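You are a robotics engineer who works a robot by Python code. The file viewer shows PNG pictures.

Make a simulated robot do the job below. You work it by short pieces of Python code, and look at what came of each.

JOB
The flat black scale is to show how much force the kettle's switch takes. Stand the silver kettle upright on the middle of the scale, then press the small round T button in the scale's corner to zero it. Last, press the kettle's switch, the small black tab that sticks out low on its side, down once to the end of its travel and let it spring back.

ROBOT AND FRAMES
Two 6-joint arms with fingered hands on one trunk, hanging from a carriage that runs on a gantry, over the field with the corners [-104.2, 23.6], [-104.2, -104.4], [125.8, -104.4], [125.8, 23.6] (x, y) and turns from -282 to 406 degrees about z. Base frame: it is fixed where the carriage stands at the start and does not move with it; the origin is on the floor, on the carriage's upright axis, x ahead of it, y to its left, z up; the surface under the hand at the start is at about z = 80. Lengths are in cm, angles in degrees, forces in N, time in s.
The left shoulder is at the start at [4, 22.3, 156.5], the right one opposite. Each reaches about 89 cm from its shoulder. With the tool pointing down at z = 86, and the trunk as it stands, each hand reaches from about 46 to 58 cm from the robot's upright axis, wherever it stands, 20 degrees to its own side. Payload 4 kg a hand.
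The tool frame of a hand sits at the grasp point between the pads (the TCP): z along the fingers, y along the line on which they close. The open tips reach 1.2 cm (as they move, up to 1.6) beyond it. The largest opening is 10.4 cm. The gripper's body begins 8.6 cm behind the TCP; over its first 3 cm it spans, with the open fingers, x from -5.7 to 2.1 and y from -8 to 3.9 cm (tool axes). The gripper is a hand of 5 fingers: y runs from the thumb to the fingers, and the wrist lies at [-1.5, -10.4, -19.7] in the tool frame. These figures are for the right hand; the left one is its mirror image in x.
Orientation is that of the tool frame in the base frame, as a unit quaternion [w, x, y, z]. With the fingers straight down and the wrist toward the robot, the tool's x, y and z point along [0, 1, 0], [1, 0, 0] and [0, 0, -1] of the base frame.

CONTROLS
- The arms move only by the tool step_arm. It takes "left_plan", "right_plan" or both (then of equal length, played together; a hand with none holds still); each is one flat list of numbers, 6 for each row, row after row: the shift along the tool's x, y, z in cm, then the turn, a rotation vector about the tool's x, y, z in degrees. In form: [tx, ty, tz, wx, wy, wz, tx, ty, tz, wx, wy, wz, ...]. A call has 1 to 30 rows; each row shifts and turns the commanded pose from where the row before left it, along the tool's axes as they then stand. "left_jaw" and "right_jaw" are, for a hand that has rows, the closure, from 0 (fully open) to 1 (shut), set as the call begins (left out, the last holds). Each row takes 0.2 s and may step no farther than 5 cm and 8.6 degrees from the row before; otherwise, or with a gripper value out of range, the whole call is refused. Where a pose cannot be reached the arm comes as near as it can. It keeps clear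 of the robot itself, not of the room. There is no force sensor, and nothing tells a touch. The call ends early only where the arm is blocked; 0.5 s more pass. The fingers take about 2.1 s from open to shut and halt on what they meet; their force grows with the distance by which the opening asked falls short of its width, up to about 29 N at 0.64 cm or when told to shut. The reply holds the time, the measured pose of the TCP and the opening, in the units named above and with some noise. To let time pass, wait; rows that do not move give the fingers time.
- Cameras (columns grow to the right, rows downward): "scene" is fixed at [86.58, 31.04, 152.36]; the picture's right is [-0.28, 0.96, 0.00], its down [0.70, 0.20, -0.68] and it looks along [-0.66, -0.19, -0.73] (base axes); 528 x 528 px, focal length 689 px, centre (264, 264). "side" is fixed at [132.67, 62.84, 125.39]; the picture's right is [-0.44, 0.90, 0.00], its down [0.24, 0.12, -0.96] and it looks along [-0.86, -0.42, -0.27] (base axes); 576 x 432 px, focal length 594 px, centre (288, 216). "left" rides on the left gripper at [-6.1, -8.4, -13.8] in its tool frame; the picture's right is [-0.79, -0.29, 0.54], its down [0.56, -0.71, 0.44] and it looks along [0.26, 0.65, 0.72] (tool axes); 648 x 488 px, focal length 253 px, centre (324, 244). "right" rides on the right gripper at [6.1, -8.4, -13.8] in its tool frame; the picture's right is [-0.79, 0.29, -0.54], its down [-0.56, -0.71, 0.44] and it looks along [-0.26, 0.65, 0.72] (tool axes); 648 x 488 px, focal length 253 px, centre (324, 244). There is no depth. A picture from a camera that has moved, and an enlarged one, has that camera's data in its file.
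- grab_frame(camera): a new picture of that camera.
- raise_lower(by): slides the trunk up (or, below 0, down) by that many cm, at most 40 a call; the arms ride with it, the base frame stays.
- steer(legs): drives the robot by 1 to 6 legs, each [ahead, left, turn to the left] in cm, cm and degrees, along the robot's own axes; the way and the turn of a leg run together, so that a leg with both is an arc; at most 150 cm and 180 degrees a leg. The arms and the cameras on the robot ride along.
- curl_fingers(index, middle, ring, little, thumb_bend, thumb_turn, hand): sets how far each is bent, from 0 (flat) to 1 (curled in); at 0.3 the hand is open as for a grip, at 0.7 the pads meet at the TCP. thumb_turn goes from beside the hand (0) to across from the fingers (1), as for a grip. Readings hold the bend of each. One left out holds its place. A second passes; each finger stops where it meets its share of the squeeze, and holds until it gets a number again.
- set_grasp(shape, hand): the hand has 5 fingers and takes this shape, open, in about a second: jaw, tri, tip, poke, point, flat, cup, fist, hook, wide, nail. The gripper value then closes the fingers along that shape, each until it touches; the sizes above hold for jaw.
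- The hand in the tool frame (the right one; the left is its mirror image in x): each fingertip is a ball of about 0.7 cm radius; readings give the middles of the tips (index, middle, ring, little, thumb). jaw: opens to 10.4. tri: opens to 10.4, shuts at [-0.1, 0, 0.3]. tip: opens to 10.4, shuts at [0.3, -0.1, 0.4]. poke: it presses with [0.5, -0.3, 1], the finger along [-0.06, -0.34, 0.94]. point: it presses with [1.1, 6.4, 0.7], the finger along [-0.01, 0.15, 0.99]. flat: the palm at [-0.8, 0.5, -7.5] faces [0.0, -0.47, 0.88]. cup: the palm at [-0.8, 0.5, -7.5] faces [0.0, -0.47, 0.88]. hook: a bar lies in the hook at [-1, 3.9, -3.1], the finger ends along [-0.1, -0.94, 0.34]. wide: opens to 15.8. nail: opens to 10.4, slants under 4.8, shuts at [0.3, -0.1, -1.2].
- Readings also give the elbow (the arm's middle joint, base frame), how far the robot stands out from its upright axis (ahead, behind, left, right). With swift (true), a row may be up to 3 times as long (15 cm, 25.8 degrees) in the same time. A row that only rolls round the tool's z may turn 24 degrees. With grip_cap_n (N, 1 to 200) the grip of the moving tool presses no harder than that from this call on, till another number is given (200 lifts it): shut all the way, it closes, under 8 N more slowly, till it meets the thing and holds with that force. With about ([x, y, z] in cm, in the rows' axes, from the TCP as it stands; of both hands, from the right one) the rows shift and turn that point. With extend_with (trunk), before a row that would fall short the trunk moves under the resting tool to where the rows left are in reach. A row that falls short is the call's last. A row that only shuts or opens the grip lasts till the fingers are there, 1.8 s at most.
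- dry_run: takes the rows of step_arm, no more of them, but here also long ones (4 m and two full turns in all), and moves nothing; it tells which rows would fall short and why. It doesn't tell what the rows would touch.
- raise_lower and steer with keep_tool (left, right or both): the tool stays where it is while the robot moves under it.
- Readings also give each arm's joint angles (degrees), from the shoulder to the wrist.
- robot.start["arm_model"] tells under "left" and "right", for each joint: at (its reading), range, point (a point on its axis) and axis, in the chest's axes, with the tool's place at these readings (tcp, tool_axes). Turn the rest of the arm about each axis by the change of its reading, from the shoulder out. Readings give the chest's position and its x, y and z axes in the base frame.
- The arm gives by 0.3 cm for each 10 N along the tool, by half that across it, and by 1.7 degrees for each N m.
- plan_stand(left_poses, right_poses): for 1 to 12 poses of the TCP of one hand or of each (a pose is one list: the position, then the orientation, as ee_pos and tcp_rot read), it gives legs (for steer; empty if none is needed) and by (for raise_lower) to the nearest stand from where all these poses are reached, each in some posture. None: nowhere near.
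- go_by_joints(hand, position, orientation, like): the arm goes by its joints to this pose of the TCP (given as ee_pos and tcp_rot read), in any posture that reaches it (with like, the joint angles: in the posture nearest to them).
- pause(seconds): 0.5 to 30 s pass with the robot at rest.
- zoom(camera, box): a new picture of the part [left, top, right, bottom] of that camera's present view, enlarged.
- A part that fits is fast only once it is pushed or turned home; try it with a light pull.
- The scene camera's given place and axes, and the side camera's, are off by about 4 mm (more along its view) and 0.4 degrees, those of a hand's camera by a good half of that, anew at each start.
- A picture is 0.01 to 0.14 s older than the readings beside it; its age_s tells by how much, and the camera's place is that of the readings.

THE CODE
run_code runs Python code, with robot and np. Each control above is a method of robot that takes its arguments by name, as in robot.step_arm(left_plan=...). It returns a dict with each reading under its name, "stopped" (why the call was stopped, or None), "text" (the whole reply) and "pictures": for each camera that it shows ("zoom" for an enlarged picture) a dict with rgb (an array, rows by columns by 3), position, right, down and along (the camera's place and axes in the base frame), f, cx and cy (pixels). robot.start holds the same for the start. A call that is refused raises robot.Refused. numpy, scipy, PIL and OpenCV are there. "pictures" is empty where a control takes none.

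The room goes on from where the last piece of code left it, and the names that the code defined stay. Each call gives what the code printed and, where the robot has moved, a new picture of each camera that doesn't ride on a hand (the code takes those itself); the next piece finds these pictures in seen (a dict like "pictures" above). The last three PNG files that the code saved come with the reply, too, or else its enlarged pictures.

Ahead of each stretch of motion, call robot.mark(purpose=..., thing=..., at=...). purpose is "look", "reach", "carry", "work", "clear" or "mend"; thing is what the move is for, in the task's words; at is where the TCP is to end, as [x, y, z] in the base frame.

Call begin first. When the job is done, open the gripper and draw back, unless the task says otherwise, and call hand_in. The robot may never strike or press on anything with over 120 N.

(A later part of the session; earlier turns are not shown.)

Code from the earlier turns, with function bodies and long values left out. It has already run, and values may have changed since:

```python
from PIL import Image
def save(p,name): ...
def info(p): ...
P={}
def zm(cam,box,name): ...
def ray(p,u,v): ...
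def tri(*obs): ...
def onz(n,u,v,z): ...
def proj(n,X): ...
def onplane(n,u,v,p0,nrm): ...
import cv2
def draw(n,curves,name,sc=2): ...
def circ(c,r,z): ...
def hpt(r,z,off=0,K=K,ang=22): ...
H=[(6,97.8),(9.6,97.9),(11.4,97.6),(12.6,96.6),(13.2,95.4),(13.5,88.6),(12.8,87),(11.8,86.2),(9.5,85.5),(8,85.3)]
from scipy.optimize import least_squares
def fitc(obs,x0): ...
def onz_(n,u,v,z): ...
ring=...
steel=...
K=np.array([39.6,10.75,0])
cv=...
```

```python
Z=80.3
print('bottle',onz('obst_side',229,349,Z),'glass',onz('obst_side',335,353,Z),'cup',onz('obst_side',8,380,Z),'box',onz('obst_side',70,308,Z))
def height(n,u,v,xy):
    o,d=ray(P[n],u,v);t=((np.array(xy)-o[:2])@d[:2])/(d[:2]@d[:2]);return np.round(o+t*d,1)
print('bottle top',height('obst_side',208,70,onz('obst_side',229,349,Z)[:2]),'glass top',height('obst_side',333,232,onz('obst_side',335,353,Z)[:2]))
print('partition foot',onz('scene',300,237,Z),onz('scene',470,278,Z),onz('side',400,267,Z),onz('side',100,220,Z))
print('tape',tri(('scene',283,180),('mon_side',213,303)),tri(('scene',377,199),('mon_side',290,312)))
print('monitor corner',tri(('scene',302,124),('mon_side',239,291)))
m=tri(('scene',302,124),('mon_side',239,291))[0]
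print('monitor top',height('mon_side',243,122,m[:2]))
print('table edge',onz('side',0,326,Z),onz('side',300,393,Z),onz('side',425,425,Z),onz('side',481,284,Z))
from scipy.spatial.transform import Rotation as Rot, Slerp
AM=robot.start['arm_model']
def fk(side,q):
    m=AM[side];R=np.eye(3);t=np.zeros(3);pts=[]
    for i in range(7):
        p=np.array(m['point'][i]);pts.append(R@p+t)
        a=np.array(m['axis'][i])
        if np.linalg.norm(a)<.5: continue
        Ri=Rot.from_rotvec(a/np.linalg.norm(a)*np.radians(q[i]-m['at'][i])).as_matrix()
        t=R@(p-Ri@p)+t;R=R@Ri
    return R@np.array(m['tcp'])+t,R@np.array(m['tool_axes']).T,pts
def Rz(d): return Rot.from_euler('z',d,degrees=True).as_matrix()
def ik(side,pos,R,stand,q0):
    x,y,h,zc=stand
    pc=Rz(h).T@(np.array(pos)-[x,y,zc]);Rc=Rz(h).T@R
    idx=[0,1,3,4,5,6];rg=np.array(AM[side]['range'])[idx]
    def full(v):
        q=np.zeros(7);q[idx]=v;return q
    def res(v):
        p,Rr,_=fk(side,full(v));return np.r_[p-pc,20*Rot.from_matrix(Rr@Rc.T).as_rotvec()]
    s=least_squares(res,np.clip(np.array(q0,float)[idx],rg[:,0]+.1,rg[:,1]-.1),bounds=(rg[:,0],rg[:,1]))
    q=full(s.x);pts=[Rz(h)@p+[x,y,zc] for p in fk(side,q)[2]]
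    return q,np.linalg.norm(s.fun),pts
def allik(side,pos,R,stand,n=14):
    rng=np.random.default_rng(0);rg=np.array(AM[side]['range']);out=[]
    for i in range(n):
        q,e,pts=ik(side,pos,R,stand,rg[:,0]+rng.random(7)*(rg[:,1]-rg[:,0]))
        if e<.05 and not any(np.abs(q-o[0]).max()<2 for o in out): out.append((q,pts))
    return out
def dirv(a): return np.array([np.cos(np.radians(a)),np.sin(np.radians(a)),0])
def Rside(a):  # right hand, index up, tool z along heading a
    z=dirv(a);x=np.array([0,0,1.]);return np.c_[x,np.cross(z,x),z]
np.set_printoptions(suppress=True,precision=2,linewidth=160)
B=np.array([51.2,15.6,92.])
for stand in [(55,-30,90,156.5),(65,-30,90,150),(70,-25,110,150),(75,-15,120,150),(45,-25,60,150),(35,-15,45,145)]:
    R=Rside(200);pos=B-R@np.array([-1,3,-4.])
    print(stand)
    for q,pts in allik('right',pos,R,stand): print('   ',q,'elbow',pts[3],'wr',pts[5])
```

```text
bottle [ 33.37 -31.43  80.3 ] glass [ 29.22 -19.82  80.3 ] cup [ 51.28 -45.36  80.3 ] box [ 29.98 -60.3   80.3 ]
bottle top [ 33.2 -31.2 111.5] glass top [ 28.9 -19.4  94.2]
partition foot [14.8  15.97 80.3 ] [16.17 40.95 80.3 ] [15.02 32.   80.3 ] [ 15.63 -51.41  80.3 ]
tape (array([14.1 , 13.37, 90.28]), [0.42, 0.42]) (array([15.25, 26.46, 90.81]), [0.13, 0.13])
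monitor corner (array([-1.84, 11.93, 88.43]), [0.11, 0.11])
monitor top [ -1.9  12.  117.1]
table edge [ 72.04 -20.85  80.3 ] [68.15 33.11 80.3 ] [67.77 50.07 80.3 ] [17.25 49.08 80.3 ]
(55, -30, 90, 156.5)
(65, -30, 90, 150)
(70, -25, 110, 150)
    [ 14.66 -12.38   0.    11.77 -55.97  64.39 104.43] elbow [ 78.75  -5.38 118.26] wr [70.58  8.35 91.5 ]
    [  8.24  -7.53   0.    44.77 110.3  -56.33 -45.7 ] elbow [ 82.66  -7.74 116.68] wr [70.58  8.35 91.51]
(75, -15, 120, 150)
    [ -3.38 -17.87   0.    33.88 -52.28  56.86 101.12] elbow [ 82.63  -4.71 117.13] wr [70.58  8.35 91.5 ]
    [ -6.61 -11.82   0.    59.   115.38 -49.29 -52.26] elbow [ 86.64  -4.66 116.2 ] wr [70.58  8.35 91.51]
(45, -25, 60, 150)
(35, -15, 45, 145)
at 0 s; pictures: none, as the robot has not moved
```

```python
from scipy.interpolate import CubicSpline
sil=[('h_left',u,v) for u,v in [(647,76),(600,81),(560,93),(520,112),(490,133),(460,157),(440,180),(432,205),(425,240),(415,285),(408,320),(413,340),(425,355),(445,371),(470,383),(500,395),(530,407),(647,165),(600,165),(560,168),(538,175),(522,185),(512,212),(500,245),(485,282),(472,315),(478,326),(490,335),(520,348),(556,360)]]
sil+=[('k_side',u,v) for u,v in [(253.5,170),(253.5,230),(254,300),(258,325),(288,170),(287,230),(287.5,300),(282,113),(276,337),(260,132)]]
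sil+=[('h_scene',u,v) for u,v in [(191,120),(197,240),(205,350),(212,440),(257,120),(266,240),(274,350),(281,440),(248,478)]]
K=np.array([39.8,11.0,0])
H0=np.array([(5.2,97.8),(8.4,97.9),(10.2,97.6),(11.4,96.6),(12.0,95.4),(12.3,88.6),(11.6,87),(10.6,86.2),(7.5,85.3)])
def line(x):
    Hh=x[3:].reshape(-1,2);pts=np.array([hpt(r,z,x[1],K,x[0]) for r,z in Hh])
    return np.concatenate([np.linspace(pts[i],pts[i+1],40) for i in range(len(pts)-1)])
def res(x):
    L=line(x);out=[]
    for n,u,v in sil:
        o,d=ray(P[n],u,v);w=L-o;out.append(np.linalg.norm(w-np.outer(w@d,d),axis=1).min()-x[2])
    return np.r_[out,0.1*(x[3:]-H0.ravel()),0.2*x[1]]
s=least_squares(res,np.r_[22,0,1.15,H0.ravel()]);print(s.x[:3]);print(s.x[3:].reshape(-1,2));print(s.fun[:len(sil)])
HF=s.x.copy()
for r,z in HF[3:].reshape(-1,2): print(hpt(r,z,HF[1],K,HF[0]))
zm('scene',[0,300,130,510],'hand_scene')
zm('right',[270,150,500,430],'hand_right')
```

```text
[22.57 -0.13  1.04]
[[ 5.47 98.39]
 [ 8.65 97.96]
 [10.35 97.7 ]
 [11.33 96.67]
 [11.88 95.94]
 [12.34 88.36]
 [11.35 86.88]
 [10.43 86.54]
 [ 7.49 85.3 ]]
[ 0.03  0.09 -0.05 -0.01 -0.03 -0.04  0.04  0.09  0.06  0.05  0.01  0.    0.03  0.01  0.06  0.01 -0.04  0.1   0.01  0.01 -0.04 -0.01  0.09  0.09  0.04 -0.06
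 -0.14 -0.16 -0.19 -0.1   0.05 -0.03 -0.   -0.12 -0.    0.02  0.01 -0.01 -0.43  0.2   0.02  0.08  0.16  0.27  0.04 -0.01 -0.04 -0.04 -0.09]
[44.9  12.98 98.39]
[47.84 14.2  97.96]
[49.41 14.85 97.7 ]
[50.31 15.23 96.67]
[50.82 15.44 95.94]
[51.25 15.61 88.36]
[50.33 15.23 86.88]
[49.48 14.88 86.54]
[46.77 13.75 85.3 ]
hand_scene {'position': [86.58, 31.04, 152.36], 'right': [-0.276, 0.961, 0.0], 'down': [0.701, 0.202, -0.684], 'along': [-0.658, -0.189, -0.729], 'f': 1732.4, 'cx': 663.8, 'cy': -90.5, 'age_s': 0.128, 'rgb': (528, 528, 3)}
hand_right {'position': [53.47, 12.73, 113.82], 'right': [0.288, -0.788, 0.544], 'down': [-0.705, -0.559, -0.436], 'along': [0.648, -0.258, -0.717], 'f': 440.6, 'cx': 217.7, 'cy': 163.8, 'age_s': 0.107, 'rgb': (488, 648, 3)}
at 0 s; pictures: hand_scene.png, hand_right.png
```

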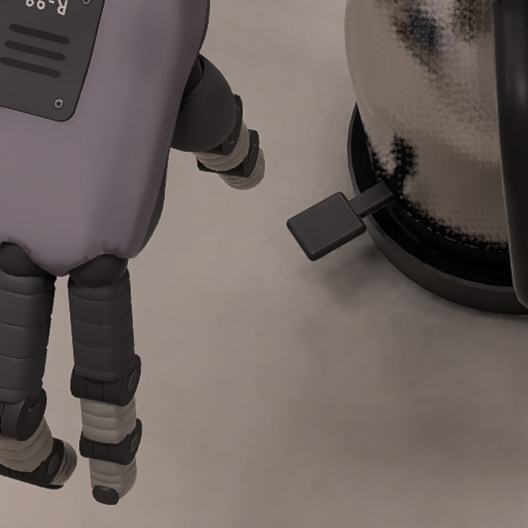

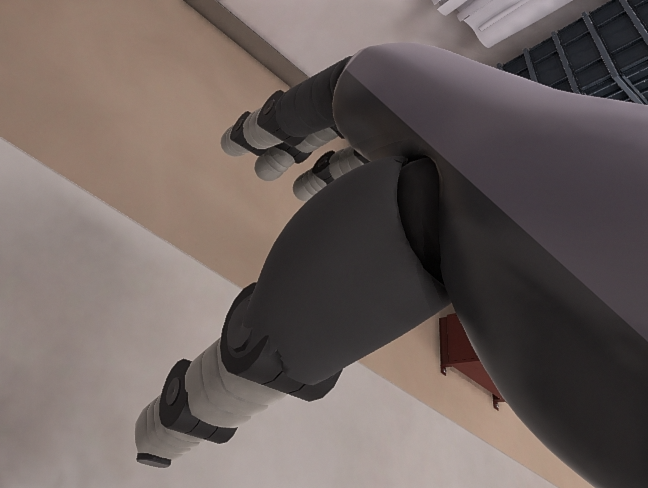

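```python
def qR(q): return Rot.from_quat([q[1],q[2],q[3],q[0]]).as_matrix()
def Rq(R):
    q=Rot.from_matrix(R).as_quat();return [float(q[3]),float(q[0]),float(q[1]),float(q[2])]
S=robot.start
R0=qR(S['right_tcp_rot']);p0=np.array(S['right_ee_pos'])
for nm,a,b in [('mcp',(98,268),(243,203)),('pip',(103,385),(232,278)),('dip',(109,440),(225,323)),('tip',(108,485),(221,349))]:
    X,e=tri(('hand_scene',*a),('hand_side',*b));print(nm,R0.T@(X-p0),e)
C=np.array([43.5,34.1,0]);T=np.array([34.45,28.43,82.55])
def Rdown(a,tilt=0):  # tool down, y along heading a; tilt>0 points the fingers toward a
    y=dirv(a);z=np.array([0,0,-1.]);R=np.c_[np.cross(y,z),y,z]
    return R@Rot.from_euler('x',-tilt,degrees=True).as_matrix()
B=np.array([51.0,15.5,92.])
def poses(rho,a=195):
    R=Rside(a);g=B+[0,0,1.9]-R@np.array([0,3,-4.])+[0,0,0]
    pre=B+[0,0,1.9]-R@np.array([0,-2,5.])
    pl=C+Rz(rho)@(g-K);Rp=Rz(rho)@R
    wd=C+Rz(rho)@(pre-K)
    return [(pre,R),(g,R),(g+[0,0,4],R),(pl+[0,0,4],Rp),(pl,Rp),(wd,Rp)]
rg=np.array(AM['right']['range'])
out=[]
for h in [45,60,75,90]:
  for x in [40,50,60,70]:
    for y in [-30,-20,-10]:
      for zc in [135,145]:
        q=np.array([10,0,0,60,110,-56,-46]);mm=99;ok=True;qs=[]
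        for pos,R in poses(-25):
            q,e,pts=ik('right',pos,R,(x,y,h,zc),q)
            if e>.05: ok=False;break
            m=np.minimum(q-rg[:,0],rg[:,1]-q)[[0,1,3,4,5,6]].min();mm=min(mm,m);qs.append(q)
        if ok: out.append((mm,(x,y,h,zc),qs[1],qs[4]))
for o in sorted(out,key=lambda o:-o[0])[:30]: print(round(o[0]),o[1],o[2].round(),o[3].round())
```

```text
mcp [ 1.14  3.39 -8.39] [0.08, 0.08]
pip [ 1.22  5.   -4.35] [0.17, 0.17]
dip [ 1.06  5.6  -1.82] [0.13, 0.13]
tip [ 1.23  6.43 -0.52] [0.22, 0.22]
33 (40, -10, 90, 145) [-26.  13.   0.  91. 113. -70. -26.] [-10.  11.   0.  80. 121. -48. -27.]
31 (40, -30, 90, 135) [ -2.  12.   0.  93. 102. -67.   1.] [ 18.   8.   0.  69. 101. -46.  -5.]
30 (40, -20, 90, 145) [-11.  11.   0.  82. 109. -71. -21.] [  8.   9.   0.  60. 118. -51. -27.]
28 (40, -20, 90, 135) [-19.  15.   0. 108. 106. -63.  -2.] [ -1.  10.   0.  92.  99. -43.   2.]
22 (40, -10, 75, 145) [-16.   3.   0.  87.  96. -84. -19.] [  1.  -1.   0.  71. 100. -60. -21.]
19 (50, -20, 90, 145) [-12.  -3.   0.  84.  95. -69. -19.] [  8.  -2.   0.  63. 109. -46. -28.]
19 (40, -10, 90, 135) [-35.  19.   0. 116. 112. -60. -11.] [-18.  13.   0. 107. 104. -39.  -2.]
19 (50, -10, 90, 145) [-26.  -3.   0.  93.  96. -70. -24.] [-10.  -2.   0.  82. 107. -46. -26.]
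18 (40, -10, 75, 135) [-24.   5.   0. 112.  94. -81.  -1.] [ -7.  -3.   0.  99.  85. -59.   2.]
17 (50, -30, 90, 135) [ -3.  -4.   0.  95.  85. -68.   2.] [ 17.  -4.   0.  70.  89. -42.  -4.]
16 (40, -20, 75, 135) [ -8.  -1.   0. 100.  89. -83.   2.] [ 10.  -6.   0.  80.  84. -57.  -0.]
15 (50, -20, 90, 135) [-19.  -6.   0. 109.  85. -70.   0.] [ -1.  -6.   0.  93.  82. -43.   3.]
13 (50, -10, 90, 135) [-35.  -6.   0. 118.  87. -71.  -7.] [-18.  -7.   0. 108.  83. -45.   0.]
8 (50, -10, 75, 145) [-19. -11.   0.  88.  82. -83. -21.] [ -3. -12.   0.  72.  91. -56. -24.]
4 (60, -20, 90, 145) [-10. -16.   0.  79.  83. -67. -23.] [ 10. -12.   0.  56. 106. -42. -36.]
3 (40, -10, 60, 135) [ -15.  -10.    0.  105.   81. -101.    0.] [  1. -17.   0.  88.  73. -72.  -1.]
2 (40, -20, 60, 135) [ -0. -15.   0.  90.  75. -98.  -0.] [ 19. -18.   0.  63.  76. -65.  -8.]
1 (60, -10, 90, 145) [-25. -18.   0.  89.  82. -70. -28.] [ -9. -15.   0.  77.  98. -44. -31.]
1 (50, -20, 75, 135) [-12. -19.   0. 101.  72. -86.  -2.] [  7. -19.   0.  80.  73. -55.  -3.]
0 (60, -30, 90, 135) [ -2. -20.   0.  90.  71. -68.  -2.] [ 20. -15.   0.  64.  84. -37. -10.]
at 0 s; pictures: none, as the robot has not moved
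```

```python
B=np.array([51.0,15.5,0]);A=178
def rposes(rho,a=A):
    R=Rside(a);g=B+[0,0,94.3]-R@np.array([0,2.0,-5.0])
    pre=g+9*dirv(22.5)
    pl=C+Rz(rho)@(g-K);Rp=Rz(rho)@R
    wd=C+Rz(rho)@(pre-K)
    return [(pre,R),(g,R),(g+[0,0,5],R),(pl+[0,0,5],Rp),(pl,Rp),(wd,Rp)]
def marg(side,q):
    rg=np.array(AM[side]['range']);return np.minimum(q-rg[:,0],rg[:,1]-q)[[0,1,3,4,5,6]].min()
out=[]
for h in [30,45,60,75,90]:
  for x in [15,25,35,45]:
    for y in [-25,-15,-5]:
      for zc in [138,146]:
        q=np.array([10,0,0,60,110,-56,-46]);mm=99;ok=True;qs=[]
        for pos,R in rposes(-20):
            q,e,pts=ik('right',pos,R,(x,y,h,zc),q)
            if e>.05: ok=False;break
            mm=min(mm,marg('right',q));qs.append(q)
        if not ok or mm<12: continue
        R=Rdown(min(h,70));ql,e,pts=ik('left',T-R@np.array([-1.1,6.4,.7]),R,(x,y,h,zc),S['left_joint angles'])
        out.append((mm,(x,y,h,zc),qs[1],qs[4],ql,e,pts[3]))
for o in sorted(out,key=lambda o:(o[1][2],-o[0])): print(round(o[0]),o[1],o[2].round(),o[3].round(),'L',o[4].round(),round(o[5],1),o[6].round())
```

```text
24 (25, -5, 60, 138) [-17.  16.   0. 101. 107. -78.  -7.] [  3.   1.   0.  84.  93. -61.  -4.] L [-34. -23.   0. 118.   5. -50. -23.] 5.6 [ 12. -10. 110.]
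23 (15, -5, 60, 138) [ -8.  27.   0.  87. 118. -83. -10.] [ 14.  12.   0.  68. 105. -66.  -8.] L [-23. -23.   0. 108.  12. -52. -24.] 10.1 [  5.  -5. 108.]
17 (25, -15, 60, 138) [ -3.   6.   0.  90.  96. -81.  -3.] [ 21.  -4.   0.  60.  92. -59. -11.] L [-20. -23.   0. 110. -13. -52. -11.] 1.3 [ 15. -14. 107.]
13 (35, -5, 60, 146) [-18.   1.   0.  88.  94. -82. -21.] [  3.  -8.   0.  67.  94. -60. -24.] L [-39. -18.   0. 106.  -8. -30. -10.] 0.0 [ 17. -12. 119.]
35 (25, -5, 75, 146) [-22.  23.   0.  83. 124. -72. -30.] [ -1.  14.   0.  68. 122. -55. -27.] L [-27. -23.   0.  95.  15. -34. -35.] 7.4 [ 15. -10. 116.]
33 (25, -15, 75, 138) [-16.  22.   0.  98. 116. -63. -10.] [  8.  10.   0.  76. 105. -49.  -7.] L [-13. -23.   0. 102.   3. -56. -20.] 7.0 [ 16. -13. 106.]
27 (25, -5, 75, 138) [-31.  31.   0. 104. 129. -60. -22.] [ -9.  17.   0.  93. 113. -45.  -8.] L [-30. -23.   0. 113.  19. -51. -34.] 9.8 [ 14. -12. 109.]
25 (35, -5, 75, 146) [-27.  10.   0.  91. 111. -68. -28.] [ -6.   3.   0.  77. 110. -50. -26.] L [-33. -23.   0. 103.  -2. -33. -23.] 2.1 [ 24. -13. 118.]
22 (35, -15, 75, 146) [-14.   5.   0.  84. 103. -68. -21.] [ 12.   0.   0.  56. 110. -50. -30.] L [-19. -21.   0.  93. -14. -38. -10.] 0.0 [ 24. -16. 115.]
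21 (35, -5, 75, 138) [-35.  13.   0. 112. 108. -62. -15.] [-13.   1.   0. 100.  95. -46.  -5.] L [-36. -23.   0. 121.   7. -50. -29.] 4.4 [ 23. -15. 111.]
18 (35, -15, 75, 138) [-20.   5.   0. 105.  97. -65.  -6.] [  3.  -3.   0.  84.  91. -46.  -5.] L [-20. -23.   0. 111.  -8. -54. -18.] 1.6 [ 25. -17. 107.]
17 (35, -25, 75, 138) [ -5.  -0.   0.  92.  91. -66.  -3.] [ 23.  -4.   0.  57.  97. -45. -15.] L [ -5. -18.   0.  98. -12. -56.  -9.] 0.0 [ 25. -18. 105.]
33 (35, -25, 90, 138) [-16.  15.   0. 100. 110. -49.  -8.] [ 10.  10.   0.  74. 109. -34. -11.] L [  4. -23.   0.  86.  -2. -57. -26.] 3.0 [ 26. -16. 107.]
26 (25, -25, 90, 138) [-14.  31.   0.  91. 132. -52. -18.] [ 13.  22.   0.  64. 124. -42. -17.] L [ 10. -23.   0.  74.  10. -55. -29.] 8.5 [ 16. -12. 107.]
25 (35, -15, 90, 146) [-23.  15.   0.  87. 124. -56. -32.] [ -0.  12.   0.  67. 131. -42. -35.] L [-11. -23.   0.  87.   2. -43. -33.] 2.9 [ 26. -14. 114.]
24 (35, -15, 90, 138) [-31.  20.   0. 109. 121. -46. -19.] [ -8.  13.   0.  93. 111. -31.  -9.] L [-13. -23.   0. 104.   8. -61. -35.] 5.3 [ 26. -15. 106.]
22 (45, -5, 90, 146) [-37.   1.   0.  95. 114. -58. -39.] [-17.   1.   0.  85. 123. -38. -38.] L [-29. -18.   0. 105.   5. -43. -37.] 0.0 [ 34. -14. 116.]
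21 (45, -15, 90, 146) [-24.  -0.   0.  91. 108. -55. -29.] [ -1.   0.   0.  70. 121. -37. -36.] L [-14. -16.   0.  94.   2. -46. -29.] 0.0 [ 32. -16. 113.]
21 (25, -15, 90, 146) [-21.  27.   0.  77. 139. -63. -36.] [  4.  22.   0.  56. 140. -51. -36.] L [ -6. -23.   0.  76.  19. -40. -43.] 8.3 [ 16. -11. 114.]
21 (45, -25, 90, 146) [ -9.  -1.   0.  80. 104. -53. -24.] [ 22.   1.   0.  37. 130. -43. -48.] L [  3. -13.   0.  77.   2. -46. -24.] 0.0 [ 30. -16. 113.]
17 (45, -25, 90, 138) [-16.  -3.   0. 102.  90. -52.  -5.] [  9.  -2.   0.  76.  96. -31.  -9.] L [  1. -16.   0.  94.  -1. -60. -24.] 0.0 [ 32. -18. 105.]
16 (45, -15, 90, 138) [-31.  -3.   0. 112.  95. -53. -12.] [ -8.  -4.   0.  95.  91. -31.  -5.] L [-16. -21.   0. 110.  -2. -60. -31.] 0.0 [ 35. -17. 106.]
15 (35, -5, 90, 146) [-36.  17.   0.  91. 132. -59. -42.] [-16.  15.   0.  81. 138. -41. -40.] L [-27. -23.   0.  99.  15. -42. -46.] 4.3 [ 26. -13. 116.]
15 (45, -5, 90, 138) [-46.  -1.   0. 116. 104. -54. -25.] [-24.  -3.   0. 108.  97. -33. -12.] L [-32. -23.   0. 121.   5. -57. -40.] 0.7 [ 36. -15. 110.]
at 0 s; pictures: none, as the robot has not moved
```

```python
ST=(42,-18,80,143)
q=np.array([10,0,0,60,110,-56,-46])
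for pos,R in rposes(-20):
    q,e,pts=ik('right',pos,R,ST,q);print(pos,q.round(),round(e,2),pts[3].round(),pts[5].round())
tab=C+11.3*dirv(-58)+[0,0,85]
for a in [90,105,120]:
    R=Rdown(a);print('tab',a,[(q.round(),pts[3].round()) for q,pts in allik('right',tab-R@np.array([1.1,6.4,.7]),R,ST)])
for a in [70,80,90]:
    R=Rdown(a);print('T',a,[(q.round(),pts[3].round()) for q,pts in allik('left',T-R@np.array([-1.1,6.4,.7]),R,ST)])
print('Lpre',[(q.round(),pts[3].round()) for q,pts in allik('left',[40,25,119],Rdown(0),(0,0,0,156.5))])
print(robot.plan_stand(right_poses=[list(map(float,pos))+Rq(R) for pos,R in rposes(-20)])['text'])
# joint path of the right arm after the drive
pre,Rg=rposes(-20)[0]
for start in [[61.8,6.6,110],[56,0,112],[52,-8,112]]:
    qa,e,_=ik('right',start,Rdown(0),(0,0,0,156.5),S['right_joint angles'])
    qb,e2,_=ik('right',pre,Rg,ST,[0,0,0,90,110,-56,-20]);print(start,qa.round(),e,qb.round())
    for t in np.linspace(0,1,7):
        p,R,pts=fk('right',qa+(qb-qa)*t);print('   ',Rz(80)@p+[42,-18,156.5],(Rz(80)@R)[:,2])
```

```text
[54.25 17.12 94.3 ] [-10.   8.   0.  86. 105. -62. -15.] 0.0 [ 69. -22. 109.] [74.  6. 93.]
[45.93 13.68 94.3 ] [-17.  -3.   0.  93.  94. -62. -16.] 0.0 [ 61. -25. 109.] [65.  3. 93.]
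[45.93 13.68 99.3 ] [-21.  -5.   0. 106.  88. -63.  -6.] 0.0 [ 60. -27. 110.] [65.  3. 98.]
[50.18 34.52 99.3 ] [  3.  -8.   0.  83.  87. -40.  -6.] 0.0 [ 61. -13. 109.] [65. 17. 98.]
[50.18 34.52 94.3 ] [  7.  -5.   0.  68. 102. -41. -23.] 0.0 [ 63. -10. 109.] [65. 17. 93.]
[59.17 34.91 94.3 ] [ 11.   5.   0.  63. 111. -46. -22.] 0.0 [ 69.  -9. 110.] [74. 18. 93.]
tab 90 []
tab 105 []
tab 120 [(array([ -10.,   -6.,    0.,   94., -159.,   57.,  130.]), array([ 60., -20., 109.]))]
T 70 [(array([-15., -13.,   0., 100.,  -3., -49., -16.]), array([ 28., -17., 110.]))]
T 80 [(array([-16., -18.,   0.,  98., -16., -44.,  -3.]), array([ 30., -18., 111.]))]
T 90 [(array([-17., -22.,   0.,  94., -30., -41.,  12.]), array([ 33., -19., 112.]))]
Lpre [(array([  -5.,   36.,    0.,  130., -154.,   82., -158.]), array([  5.,  42., 128.])), (array([ -5.,  -8.,   0., 134.,  -6., -91.,  -5.]), array([  4.,  18., 122.])), (array([-65., 142.,   0., 133.,  -9., -53., 148.]), array([ 30.,  43., 165.]))]
legs: [[22.5, 15.0, 0.0], [0.0, 0.0, 30.0]]
by: -30.0
[61.8, 6.6, 110] [  31.  -23.    0.   62.  155.   58. -168.] 0.8355148732450424 [-10.   8.   0.  86. 105. -62. -15.]
    [ 46.69  44.27 109.82] [-0.03 -0.01 -1.  ]
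    [ 53.82  47.26 108.22] [-0.07  0.35 -0.93]
    [ 58.62  47.47 109.  ] [-0.15  0.66 -0.74]
    [ 59.94  44.53 110.5 ] [-0.34  0.81 -0.47]
    [ 58.35  38.29 111.03] [-0.63  0.73 -0.25]
    [ 55.75  28.91 109.92] [-0.89  0.44 -0.11]
    [ 54.25  17.12 107.8 ] [-1.    0.03  0.  ]
[56, 0, 112] [  17.  -23.    0.   87.  154.   68. -172.] 2.3988450973074054 [-10.   8.   0.  86. 105. -62. -15.]
    [ 51.65  37.98 111.48] [-0.03 -0.02 -1.  ]
    [ 58.41  41.52 110.33] [-0.01  0.35 -0.94]
    [ 62.3   42.88 111.55] [-0.05  0.68 -0.73]
    [ 62.28  41.44 113.13] [-0.25  0.85 -0.46]
    [ 59.34  36.61 113.13] [-0.58  0.78 -0.25]
    [ 55.87  28.26 111.03] [-0.88  0.46 -0.12]
    [ 54.25  17.12 107.8 ] [-1.    0.03  0.  ]
[52, -8, 112] [   8.  -13.    0.  102.  164.   74. -172.] 3.737115789035003 [-10.   8.   0.  86. 105. -62. -15.]
    [ 59.07  32.5  111.45] [-0.05  0.   -1.  ]
    [ 64.85  36.7  111.12] [-0.    0.37 -0.93]
    [ 67.61  39.01 112.95] [-0.01  0.7  -0.72]
    [ 66.22  38.72 114.78] [-0.21  0.87 -0.45]
    [ 61.78  35.04 114.57] [-0.56  0.8  -0.23]
    [ 56.94  27.63 111.84] [-0.87  0.47 -0.11]
    [ 54.25  17.12 107.8 ] [-1.    0.03  0.  ]
at 0 s; pictures: scene, side
```

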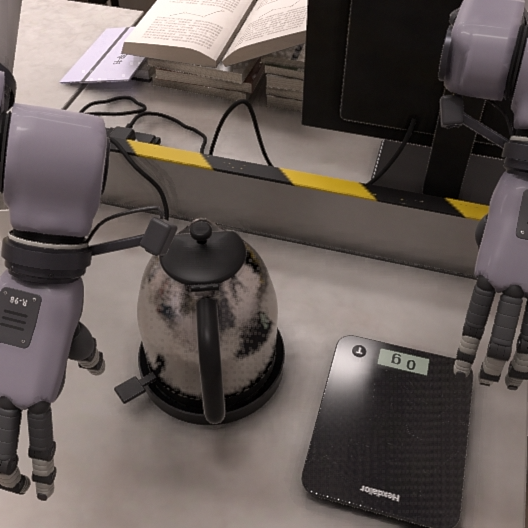

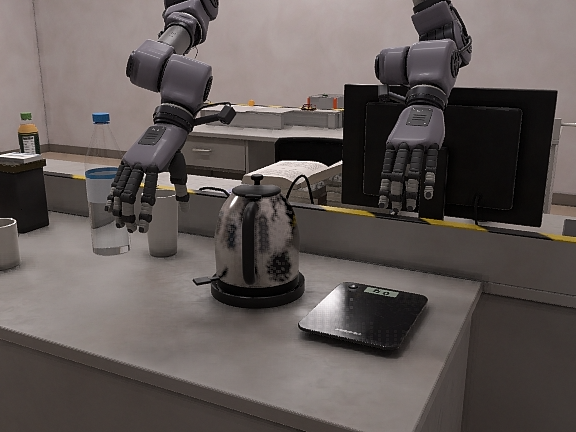

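```python
LAST=dict(S)
CMD={s:(np.array(S[s+'_ee_pos'],float),qR(S[s+'_tcp_rot'])) for s in ['left','right']}
def upd(r,sync=()):
    for k,v in r.items():
        if k not in('pictures',): LAST[k]=v
    for s in sync: CMD[s]=(np.array(r[s+'_ee_pos'],float),qR(r[s+'_tcp_rot']))
    return r
def pose(s): return np.array(LAST[s+'_ee_pos'],float),qR(LAST[s+'_tcp_rot'])
def path(start,wps,n,ease=True):
    # smooth path through waypoints [(pos,R)], n rows
    W=[start]+list(wps);ps=np.array([w[0] for w in W],float);rs=Rot.from_matrix([w[1] for w in W])
    d=np.array([max(np.linalg.norm(ps[i+1]-ps[i]),np.degrees((rs[i+1]*rs[i].inv()).magnitude())*0.4,1e-3) for i in range(len(W)-1)])
    s=np.r_[0,np.cumsum(d)]/d.sum()
    t=np.arange(1,n+1)/n
    if ease: t=0.5*t+0.5*(0.5-0.5*np.cos(np.pi*t))
    t=np.clip(t,0,1);s[-1]=1
    from scipy.interpolate import PchipInterpolator
    pp=PchipInterpolator(s,ps)(t) if len(W)>2 else ps[0]+np.outer(t,ps[1]-ps[0])
    return list(zip(pp,Slerp(s,rs)(t).as_matrix()))
def rows(start,pl):
    out=[];p,R=start
    for p2,R2 in pl:
        out+=list(R.T@(p2-p))+list(Rot.from_matrix(R.T@R2).as_rotvec(degrees=True));p,R=p2,R2
    a=np.array(out).reshape(-1,6)
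    assert np.linalg.norm(a[:,:3],axis=1).max()<5 and np.linalg.norm(a[:,3:],axis=1).max()<8.6,(np.linalg.norm(a[:,:3],axis=1).max(),np.linalg.norm(a[:,3:],axis=1).max())
    return [float(x) for x in out]
def go(left=None,right=None,dry=False,**kw):
    args={}
    for s,pl in(('left',left),('right',right)):
        if pl is not None: args[s+'_plan']=rows(CMD[s],pl)
    if dry:
        print(robot.dry_run(**args)['text']);return
    r=upd(robot.step_arm(**args,**kw))
    for s,pl in(('left',left),('right',right)):
        if pl is not None:
            CMD[s]=pl[-1];p,R=pose(s)
            print(s,'at',p,'err',p-pl[-1][0],'rot err',Rot.from_matrix(R@pl[-1][1].T).as_rotvec(degrees=True),'q',LAST[s+'_joint angles'])
    print('stopped:',r['stopped'],'t',r['time'],'chest',r['chest position'])
    return r
for tgt in [[46,27,116],[48,28,116]]:
    q,e,pts=ik('left',tgt,Rdown(0),(0,0,0,156.5),S['left_joint angles']);print(q.round(),e,pts[3].round())
q,e,pts=ik('right',[63,1,109],Rdown(0),(0,0,0,156.5),S['right_joint angles']);print(q.round(),e,pts[3].round())
Lp=path(CMD['left'],[(np.array([47,28,116.]),Rdown(0))],7);Rp_=path(CMD['right'],[(np.array([63,1,109.]),Rdown(0))],7)
go(Lp,Rp_,dry=True)
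```

```text
[  1.  -0.   0. 120.  -0. -85.  -0.] 6.021678582466499e-13 [  8.  22. 122.]
[  4.   2.   0. 117.   2. -84.   1.] 1.9519319098402418e-10 [  9.  24. 122.]
[  29.  -18.    0.   65.  159.   58. -171.] 1.2128621413023558e-10 [ 23. -12. 129.]
right hand would fall short: row 1, 2, 3, 4, 5, 6, 7 (row 1: the arm would meet the robot's body; short by 0.9 cm and 0.0 degrees; the last pose is in reach with the trunk moved by 5.0 cm; with extend_with the robot looks for a place from which the rows are in reach)
left fingertips at the last pose, as now bent (base frame): [[52.6, 26.9, 115.7], [52.8, 29.0, 115.6], [52.8, 31.1, 116.0], [52.4, 33.5, 117.8], [41.0, 28.0, 115.8]]
right fingertips at the last pose, as now bent (base frame): [[68.9, 2.1, 108.7], [69.0, 0.0, 108.6], [69.0, -2.1, 109.0], [68.6, -4.5, 110.8], [57.2, 1.0, 108.8]]
at 0 s; pictures: scene, side
```

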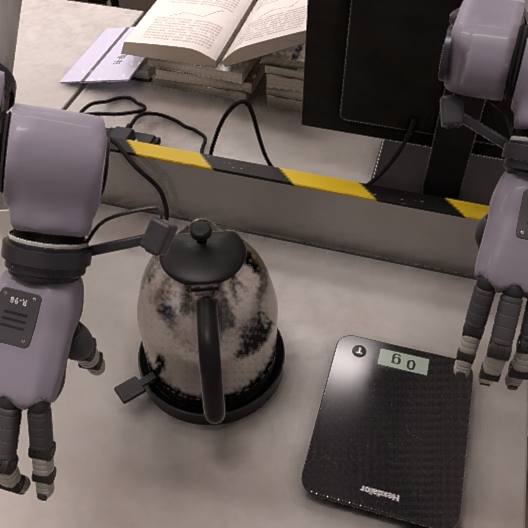

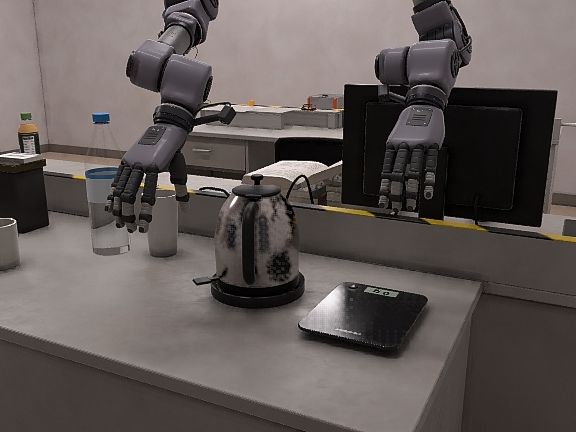

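```python
def longrows(start,pl):
    out=[];p,R=start
    for p2,R2 in pl:
        out+=list(R.T@(p2-p))+list(Rot.from_matrix(R.T@R2).as_rotvec(degrees=True));p,R=p2,R2
    return [float(x) for x in out]
def probe(qt,side='left',n=20):
    q0=np.array(LAST[side+'_joint angles']);c=np.array(LAST['chest position']);pl=[]
    for t in np.arange(1,n+1)/n:
        p,R,_=fk(side,q0+(np.array(qt)-q0)*t);pl.append((p+c,R))
    return robot.dry_run(**{side+'_plan':longrows(CMD[side],pl)})['text'].split('\n')[0]
for pitch in [-20,0,15]:
    for roll in [-3,-8,-13]:
        print(pitch,roll,probe([pitch,roll,0,80,10,-45,0])[:230])
for tgt in [[64,-3,108],[66,-2,108],[62,-8,109]]:
    print(tgt);go(None,path(CMD['right'],[(np.array(tgt,float),Rdown(0))],7),dry=True)
```

```text
-20 -3 every row is in reach
-20 -8 every row is in reach
-20 -13 left hand would fall short: row 20 (row 20: the arm would meet the robot's body; short by 2.3 cm and 2.0 degrees; another posture of the arm reaches the last pose; with extend_with the robot looks for a place from which the rows a
0 -3 every row is in reach
0 -8 every row is in reach
0 -13 left hand would fall short: row 20 (row 20: the arm would meet the robot's body; short by 1.6 cm and 1.0 degrees; another posture of the arm reaches the last pose; with extend_with the robot looks for a place from which the rows a
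15 -3 every row is in reach
15 -8 every row is in reach
15 -13 left hand would fall short: row 20 (row 20: the arm would meet the robot's body; short by 2.2 cm and 1.0 degrees; the last pose is in reach with the trunk moved by 5.0 cm; with extend_with the robot looks for a place from which th
[64, -3, 108]
right hand would fall short: row 1, 2, 3, 4, 5, 6, 7 (row 1: the arm would meet the robot's body; short by 1.1 cm and 0.0 degrees; another posture of the arm reaches the last pose; with extend_with the robot looks for a place from which the rows are in reach)
right fingertips at the last pose, as now bent (base frame): [[69.9, -1.9, 107.7], [70.0, -4.0, 107.6], [70.0, -6.1, 108.0], [69.6, -8.5, 109.8], [58.2, -3.0, 107.8]]
[66, -2, 108]
right hand would fall short: row 1, 2 (row 1: the arm would meet the robot's body; short by 0.8 cm and 0.0 degrees; another posture of the arm reaches the last pose; with extend_with the robot looks for a place from which the rows are in reach)
right fingertips at the last pose, as now bent (base frame): [[71.9, -0.9, 107.7], [72.0, -3.0, 107.6], [72.0, -5.1, 108.0], [71.6, -7.5, 109.8], [60.2, -2.0, 107.8]]
[62, -8, 109]
right hand would fall short: row 1, 2, 3, 4, 5, 6, 7 (row 1: the arm would meet the robot's body; short by 1.6 cm and 0.0 degrees; the last pose is in reach with the trunk moved by -70.0 cm; with extend_with the robot looks for a place from which the rows are in reach)
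right fingertips at the last pose, as now bent (base frame): [[67.9, -6.9, 108.7], [68.0, -9.0, 108.6], [68.0, -11.1, 109.0], [67.6, -13.5, 110.8], [56.2, -8.0, 108.8]]
at 0 s; pictures: scene, side
```

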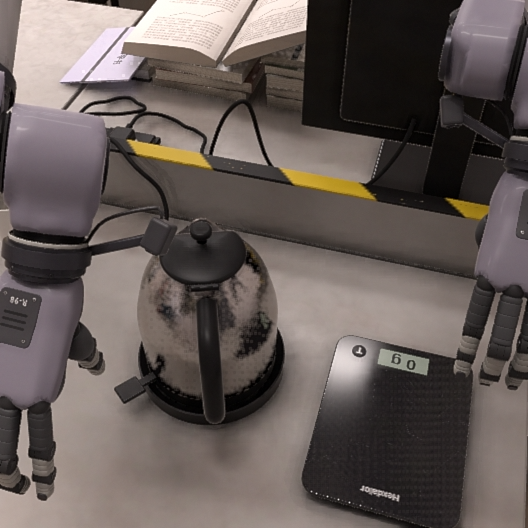

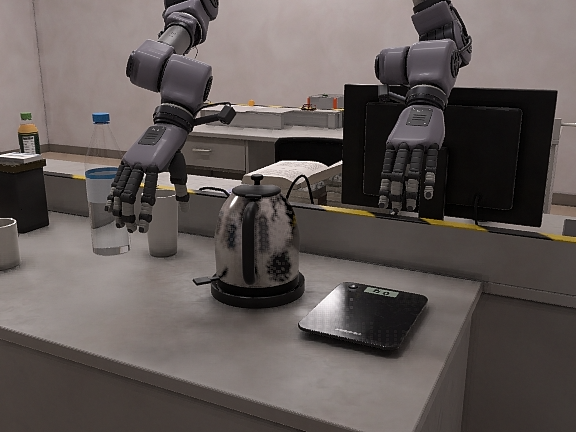

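```python
PT=np.array([1.1,6.4,.7]);PL=np.array([-1.1,6.4,.7])
def ev(st,rho,verbose=False):
    q=np.array([0,0,0,80,100,-56,-20]);mr=99;mm=99
    for pos,R in rposes(rho):
        q,e,pts=ik('right',pos,R,st,q)
        if e>.05: return None
        mr=min(mr,q[1]);mm=min(mm,q[3]-2,115-abs(q[5]))
        if verbose: print('R',q.round(),pts[3].round())
    tab=C+11.3*dirv(-38+rho)+[0,0,85]
    R=Rdown(142+rho+5,20);q,e,pts=ik('right',tab-R@PT,R,st,[0,0,0,80,20,-50,-20])
    if verbose: print('tab',q.round(),round(e,2),pts[3].round(),[(q.round()) for q,_ in allik('right',tab-R@PT,R,st)])
    R=Rdown(55,5);ql,el,pl=ik('left',T-R@PL,R,st,S['left_joint angles'])
    if verbose: print('T',ql.round(),round(el,2),pl[3].round())
    return round(mr),round(mm),round(q[1]),round(e,1),round(ql[1]),round(el,1),pl[3].round()
for h in [70,80,90]:
  for x in [34,38,42]:
    for y in [-18,-12]:
        print((x,y,h),ev((x,y,h,143),-20))
ev((38,-15,80,143),-20,True)
```

```text
(34, -18, 70) (-6, 32, -8, np.float64(0.0), -10, np.float64(0.0), array([ 18., -16., 110.]))
(34, -12, 70) (-5, 42, -6, np.float64(0.0), -15, np.float64(0.0), array([ 19., -15., 112.]))
(38, -18, 70) (-11, 43, -14, np.float64(0.0), -3, np.float64(0.0), array([ 17., -16., 110.]))
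(38, -12, 70) (-10, 43, -12, np.float64(0.0), -8, np.float64(0.0), array([ 18., -15., 112.]))
(42, -18, 70) (-16, 41, -20, np.float64(0.0), 4, np.float64(0.0), array([ 17., -16., 110.]))
(42, -12, 70) (-16, 41, -19, np.float64(0.0), 0, np.float64(0.0), array([ 17., -15., 112.]))
(34, -18, 80) (3, 49, 0, np.float64(0.0), -17, np.float64(0.0), array([ 22., -16., 110.]))
(34, -12, 80) (5, 51, 2, np.float64(0.0), -21, np.float64(0.0), array([ 23., -15., 112.]))
(38, -18, 80) (-3, 51, -6, np.float64(0.0), -11, np.float64(0.0), array([ 22., -16., 109.]))
(38, -12, 80) (-2, 53, -5, np.float64(0.0), -14, np.float64(0.0), array([ 23., -16., 111.]))
(42, -18, 80) (-8, 52, -13, np.float64(0.0), -4, np.float64(0.0), array([ 22., -16., 109.]))
(42, -12, 80) (-8, 52, -12, np.float64(0.0), -7, np.float64(0.0), array([ 23., -16., 111.]))
(34, -18, 90) (13, 57, 9, np.float64(0.0), -23, np.float64(0.5), array([ 25., -15., 111.]))
(34, -12, 90) (15, 57, 10, np.float64(0.0), -23, np.float64(1.5), array([ 25., -14., 112.]))
(38, -18, 90) (7, 60, 1, np.float64(0.0), -18, np.float64(0.0), array([ 27., -15., 110.]))
(38, -12, 90) (9, 60, 2, np.float64(0.0), -21, np.float64(0.0), array([ 28., -15., 111.]))
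(42, -18, 90) (1, 62, -6, np.float64(0.0), -12, np.float64(0.0), array([ 27., -16., 109.]))
(42, -12, 90) (2, 62, -6, np.float64(0.0), -14, np.float64(0.0), array([ 28., -15., 110.]))
R [-13.  15.   0.  87. 113. -63. -18.] [ 69. -21. 110.]
R [-21.   4.   0.  95. 102. -62. -17.] [ 61. -25. 110.]
R [-25.   4.   0. 108.  97. -60.  -8.] [ 61. -27. 111.]
R [ -1.  -2.   0.  89.  91. -41.  -4.] [ 60. -13. 109.]
R [  3.  -0.   0.  74. 105. -43. -20.] [ 61. -10. 109.]
R [  7.  10.   0.  67. 115. -47. -21.] [ 68.  -9. 110.]
tab [-16.  -6.   0. 101.  46. -52. -69.] 0.0 [ 56. -21. 109.] [array([ -15.,    4.,    0.,   80., -108.,   42.,   88.]), array([-16.,  -6.,   0., 101.,  46., -52., -69.])]
T [-18. -13.   0. 102.  13. -48. -38.] 0.0 [ 23. -16. 110.]
at 0 s; pictures: none, as the robot has not moved
```

```python
ST=(39,-19,80,143)
print(ev(ST,-20,True))
pre,Rg=rposes(-20)[0]
qb,e2,_=ik('right',pre,Rg,ST,[0,0,0,90,110,-56,-20])
q0=np.array(S['right_joint angles']);c=np.array([0,0,156.5])
for qm in [[33,-13,0,56,138,14,-118],[36,-12,0,54,140,25,-130],[36,-10,0,56,145,38,-150]]:
    pl=[]
    for t in np.arange(1,9)/8:
        p,R,_=fk('right',q0+(np.array(qm)-q0)*t);pl.append((p+c,R))
    print(qm,pl[-1][0],pl[-1][1][:,2],pl[-1][1][:,1])
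    print(robot.dry_run(right_plan=longrows(CMD['right'],pl))['text'][:300])
    for t in np.linspace(0,1,6):
        p,R,pts=fk('right',np.array(qm)+(qb-np.array(qm))*t);print('   ',Rz(80)@p+[39,-19,156.5],(Rz(80)@R)[:,2])
```

```text
R [ -7.  12.   0.  83. 109. -63. -16.] [ 68. -21. 109.]
R [-15.   1.   0.  92.  98. -62. -15.] [ 61. -25. 109.]
R [-19.   0.   0. 104.  93. -61.  -5.] [ 60. -27. 109.]
R [  5.  -4.   0.  81.  90. -41.  -6.] [ 60. -12. 109.]
R [ 10.  -2.   0.  65. 106. -43. -23.] [ 62. -10. 110.]
R [ 15.   8.   0.  57. 115. -48. -24.] [ 68.  -8. 111.]
tab [-10.  -8.   0.  95.  43. -53. -68.] 0.0 [ 56. -21. 109.] [array([  -9.,    2.,    0.,   75., -111.,   42.,   89.]), array([-10.,  -8.,   0.,  95.,  43., -53., -68.])]
T [-12.  -9.   0.  98.  14. -49. -36.] 0.0 [ 22. -16. 109.]
(-4, 52, -8, np.float64(0.0), -9, np.float64(0.0), array([ 22., -16., 109.]))
[33, -13, 0, 56, 138, 14, -118] [ 75.73  -1.78 116.73] [ 0.67  0.3  -0.68] [ 0.73 -0.4   0.55]
every row is in reach
right fingertips at the last pose, as now bent (base frame): [[80.4, -3.1, 120.2], [80.3, -4.9, 119.2], [79.9, -6.8, 118.4], [78.1, -9.3, 118.3], [71.7, 0.6, 113.4]]
    [ 53.9   55.27 116.73] [-0.18  0.71 -0.68]
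    [ 56.51  51.77 115.55] [-0.33  0.81 -0.48]
    [ 57.11  45.98 114.19] [-0.54  0.79 -0.3 ]
    [ 56.29  38.07 112.31] [-0.76  0.63 -0.17]
    [ 55.02  28.3  110.  ] [-0.93  0.35 -0.09]
    [ 54.25  17.12 107.8 ] [-1.    0.03 -0.  ]
[36, -12, 0, 54, 140, 25, -130] [ 75.95  -5.14 114.67] [ 0.56  0.12 -0.82] [ 0.8  -0.33  0.5 ]
every row is in reach
right fingertips at the last pose, as now bent (base frame): [[81.1, -6.0, 117.6], [80.8, -7.9, 117.0], [80.2, -10.0, 116.7], [78.3, -12.3, 117.3], [71.4, -3.2, 111.6]]
    [ 57.25  54.91 114.67] [-0.02  0.57 -0.82]
    [ 59.82  52.57 113.88] [-0.18  0.77 -0.62]
    [ 59.91  47.44 113.16] [-0.42  0.81 -0.4 ]
    [ 58.17  39.59 111.83] [-0.69  0.68 -0.24]
    [ 55.84  29.28 109.83] [-0.91  0.39 -0.12]
    [ 54.25  17.12 107.8 ] [-1.    0.03 -0.  ]
[36, -10, 0, 56, 145, 38, -150] [ 73.65  -9.93 111.91] [ 0.36 -0.11 -0.93] [ 0.91 -0.19  0.37]
every row is in reach
right fingertips at the last pose, as now bent (base frame): [[79.4, -10.0, 113.8], [79.0, -12.1, 113.8], [78.4, -14.1, 114.2], [76.9, -16.2, 115.8], [68.5, -8.8, 109.5]]
    [ 61.57  51.8  111.91] [ 0.17  0.34 -0.93]
    [ 64.22  51.27 111.56] [ 0.02  0.65 -0.76]
    [ 63.67  47.59 111.81] [-0.25  0.81 -0.53]
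    [ 60.6   40.46 111.33] [-0.59  0.74 -0.31]
    [ 56.82  30.01 109.76] [-0.88  0.44 -0.16]
    [ 54.25  17.12 107.8 ] [-1.    0.03 -0.  ]
at 0 s; pictures: scene, side
```

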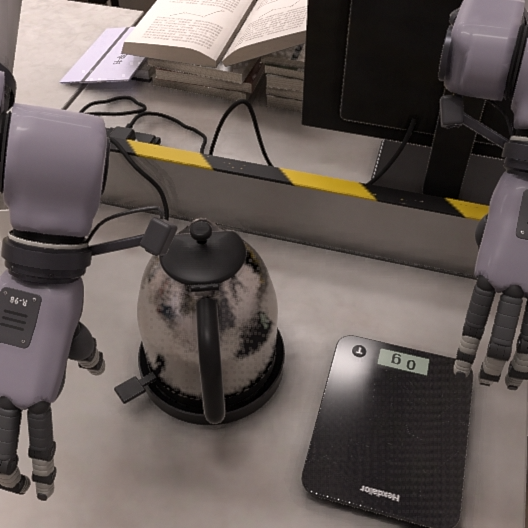

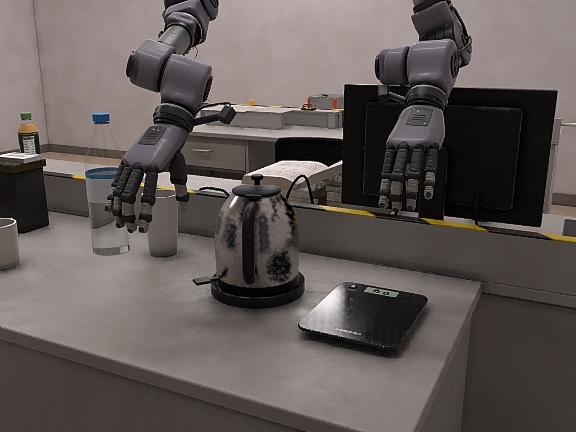

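```python
qm=np.array([31,-13,0,50,138,15,-120.])
pl=[]
n=8
for t in np.arange(1,n+1)/n:
    p,R,_=fk('right',q0+(qm-q0)*t);pl.append((p+c,R))
print(pl[-1][0])
Lp=path(CMD['left'],[(np.array([47,28,116.]),Rdown(0))],n)
txt=robot.dry_run(left_plan=rows(CMD['left'],Lp),right_plan=rows(CMD['right'],pl))['text'];print(txt)
if 'fall short' not in txt:
    robot.mark(purpose='reach',thing='silver kettle',at=[float(x) for x in rposes(-20)[1][0]])
    go(Lp,pl)
    th=np.radians(80);d=np.array([39,-19,0.])-[LAST['robot x, y, heading'][0],LAST['robot x, y, heading'][1],0]
    v=(th/2)/np.sin(th/2)*(Rz(-40)@d);print(v)
    r=upd(robot.steer(legs=[[float(v[0]),float(v[1]),80.]]),sync=('left','right'));print(r['text'])
```

```text
[ 72.07  -1.29 108.65]
every row is in reach
left fingertips at the last pose, as now bent (base frame): [[52.7, 26.9, 115.7], [52.8, 29.0, 115.6], [52.8, 31.1, 116.0], [52.4, 33.5, 117.8], [41.0, 28.0, 115.8]]
right fingertips at the last pose, as now bent (base frame): [[77.3, -2.3, 111.5], [77.1, -4.2, 110.5], [76.5, -6.2, 110.0], [74.8, -8.6, 110.2], [67.5, 0.9, 105.9]]
left at [ 46.7   28.04 116.23] err [-0.3   0.04  0.23] rot err [0.   0.   0.16] q [2.0, 2.5, 0.0, 119.5, 2.0, -84.5, 1.2]
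right at [ 72.16  -1.41 108.63] err [ 0.09 -0.12 -0.02] rot err [ 0.26 -0.01 -0.11] q [31.1, -13.0, 0.0, 50.0, 137.9, 15.1, -119.7]
stopped: None t 2.1 chest [-0.04, -0.01, 156.57]
[ 19.19 -42.96   0.  ]
time: 6.0
left_ee_pos: [20.13, 32.13, 115.97]
left_tcp_rot: [0.0, 0.094, 0.996, -0.001]
left_opening: 10.39
left_shape: jaw
left_bend: [0.3, 0.3, 0.3, 0.3, 0.3, 0.98]
left_fingertips: [[-1.15, 5.74, 0.38], [0.95, 5.91, 0.43], [3.09, 5.97, -0.02], [5.44, 5.49, -1.77], [0.02, -5.82, 0.17]]
left_joint angles: [2.1, 2.6, 0.0, 119.3, 2.1, -84.4, 1.3]
left_elbow: [16.91, -6.14, 122.42]
right_ee_pos: [53.53, 51.6, 108.78]
right_tcp_rot: [-0.163, 0.228, 0.917, 0.284]
right_opening: 10.35
right_shape: jaw
right_bend: [0.3, 0.3, 0.3, 0.3, 0.3, 0.98]
right_fingertips: [[1.02, 5.85, 0.3], [-0.99, 5.91, 0.39], [-3.12, 5.95, 0.05], [-5.49, 5.54, -1.76], [-0.03, -5.83, 0.27]]
right_joint angles: [31.1, -13.1, 0.0, 50.0, 137.8, 15.2, -119.7]
right_elbow: [57.54, 1.77, 129.08]
trunk travel left (down, up): [-73.8, 6.2]
robot x, y, heading: [38.79, -19.06, 79.1]
stands out: [78.2, 9.4, 34.3, 29.0]
chest position: [38.87, -19.02, 156.53]
chest axes: [[0.1867, 0.9824, -0.0001], [-0.9824, 0.1867, 0.0], [0.0001, 0.0001, 1.0]]
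cut short: leg 1
at 6 s; pictures: scene, side
```

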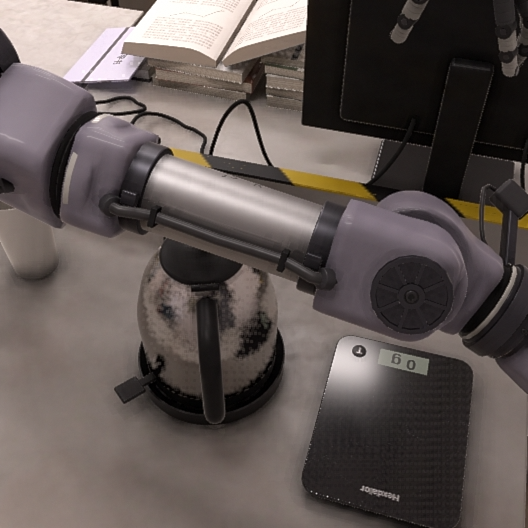

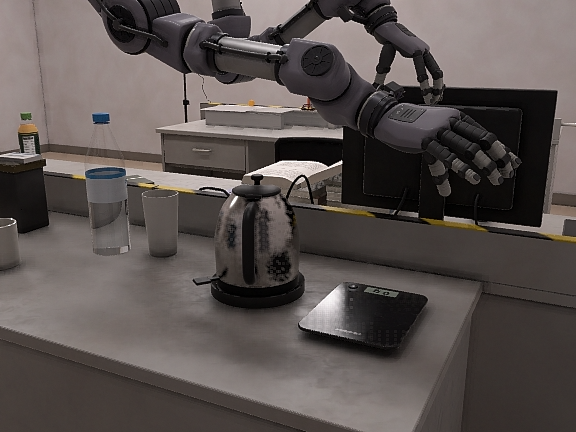

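```python
ST=(38.85,-19.03,79.2,143)
r=upd(robot.set_grasp(shape='hook',hand='right'));print(r['right_fingertips'],r['right_bend'],r['right_opening'])
pre,Rg=rposes(-20)[0]
pre=pre+2*dirv(22.5)
qb,e2,_=ik('right',pre,Rg,ST,[0,0,0,90,110,-56,-20]);print(qb,e2)
r=upd(robot.go_by_joints(hand='right',position=[float(x) for x in pre+[0,0,13.5]],orientation=Rq(Rg),like=[float(x) for x in qb]),sync=('right',))
print(r['text'])
if r['stopped'] is None and np.linalg.norm(pose('right')[0]-pre-[0,0,13.5])<1.5:
    r=upd(robot.raise_lower(by=-13.5),sync=('left','right'));print(r['text'])
r=robot.grab_frame(camera='right');P['r1']=r['pictures']['right'];save(P['r1'],'r1.png')
r=robot.grab_frame(camera='left');P['l1']=r['pictures']['left'];save(P['l1'],'l1.png')
```

```text
[[0.9, 3.42, -1.49], [-1.06, 3.83, -0.89], [-2.92, 3.52, -1.28], [-4.88, 2.49, -2.82], [4.95, 4.95, -4.25]] [0.58, 0.5, 0.53, 0.62, 0.76, 0.13] 4.01
[ -4.23  12.94   0.    79.6  110.16 -65.05 -15.87] 1.5190104103161975e-14
time: 10.2
left_ee_pos: [20.16, 32.15, 115.98]
left_tcp_rot: [0.0, 0.093, 0.996, -0.001]
left_opening: 10.39
left_shape: jaw
left_bend: [0.3, 0.3, 0.3, 0.3, 0.3, 0.98]
left_fingertips: [[-1.15, 5.74, 0.38], [0.95, 5.91, 0.43], [3.09, 5.97, -0.02], [5.44, 5.49, -1.77], [0.02, -5.82, 0.17]]
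left_joint angles: [2.1, 2.6, 0.0, 119.3, 2.1, -84.4, 1.3]
left_elbow: [16.91, -6.14, 122.42]
right_ee_pos: [56.15, 17.86, 107.59]
right_tcp_rot: [-0.706, 0.012, 0.708, 0.013]
right_opening: 3.98
right_shape: hook
right_bend: [0.59, 0.52, 0.58, 0.68, 0.74, 0.13]
right_fingertips: [[0.96, 3.37, -1.65], [-1.02, 3.72, -1.0], [-2.89, 3.14, -1.59], [-4.77, 2.1, -3.08], [5.02, 4.92, -4.2]]
right_joint angles: [-4.4, 13.0, 0.0, 80.0, 110.0, -64.8, -15.8]
right_elbow: [69.31, -20.47, 122.97]
trunk travel left (down, up): [-73.8, 6.2]
robot x, y, heading: [38.82, -19.06, 79.2]
stands out: [54.4, 9.4, 34.3, 36.8]
chest position: [38.9, -19.02, 156.53]
chest axes: [[0.1864, 0.9825, 0.0], [-0.9825, 0.1864, -0.0001], [-0.0001, 0.0, 1.0]]
time: 12.4
left_ee_pos: [20.04, 32.22, 102.69]
left_tcp_rot: [0.0, 0.093, 0.996, -0.001]
left_opening: 10.39
left_shape: jaw
left_bend: [0.3, 0.3, 0.3, 0.3, 0.3, 0.98]
left_fingertips: [[-1.15, 5.74, 0.38], [0.95, 5.91, 0.43], [3.09, 5.97, -0.02], [5.44, 5.49, -1.77], [0.02, -5.82, 0.17]]
left_joint angles: [2.1, 2.6, 0.0, 119.3, 2.1, -84.4, 1.3]
left_elbow: [16.97, -6.67, 108.93]
right_ee_pos: [56.1, 17.8, 94.33]
right_tcp_rot: [-0.706, 0.011, 0.708, 0.014]
right_opening: 3.98
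right_shape: hook
right_bend: [0.59, 0.52, 0.58, 0.68, 0.74, 0.13]
right_fingertips: [[0.96, 3.37, -1.65], [-1.02, 3.72, -1.0], [-2.89, 3.14, -1.59], [-4.77, 2.1, -3.08], [5.02, 4.92, -4.2]]
right_joint angles: [-4.4, 13.0, 0.0, 79.8, 110.1, -64.9, -16.0]
right_elbow: [68.97, -19.97, 109.51]
trunk travel left (down, up): [-60.3, 19.7]
robot x, y, heading: [38.82, -19.06, 79.2]
stands out: [54.4, 9.4, 34.3, 36.8]
chest position: [38.89, -19.03, 143.07]
chest axes: [[0.1864, 0.9825, 0.0001], [-0.9825, 0.1864, 0.0], [0.0, -0.0001, 1.0]]
at 12 s; pictures: scene, side, r1.png, l1.png
```

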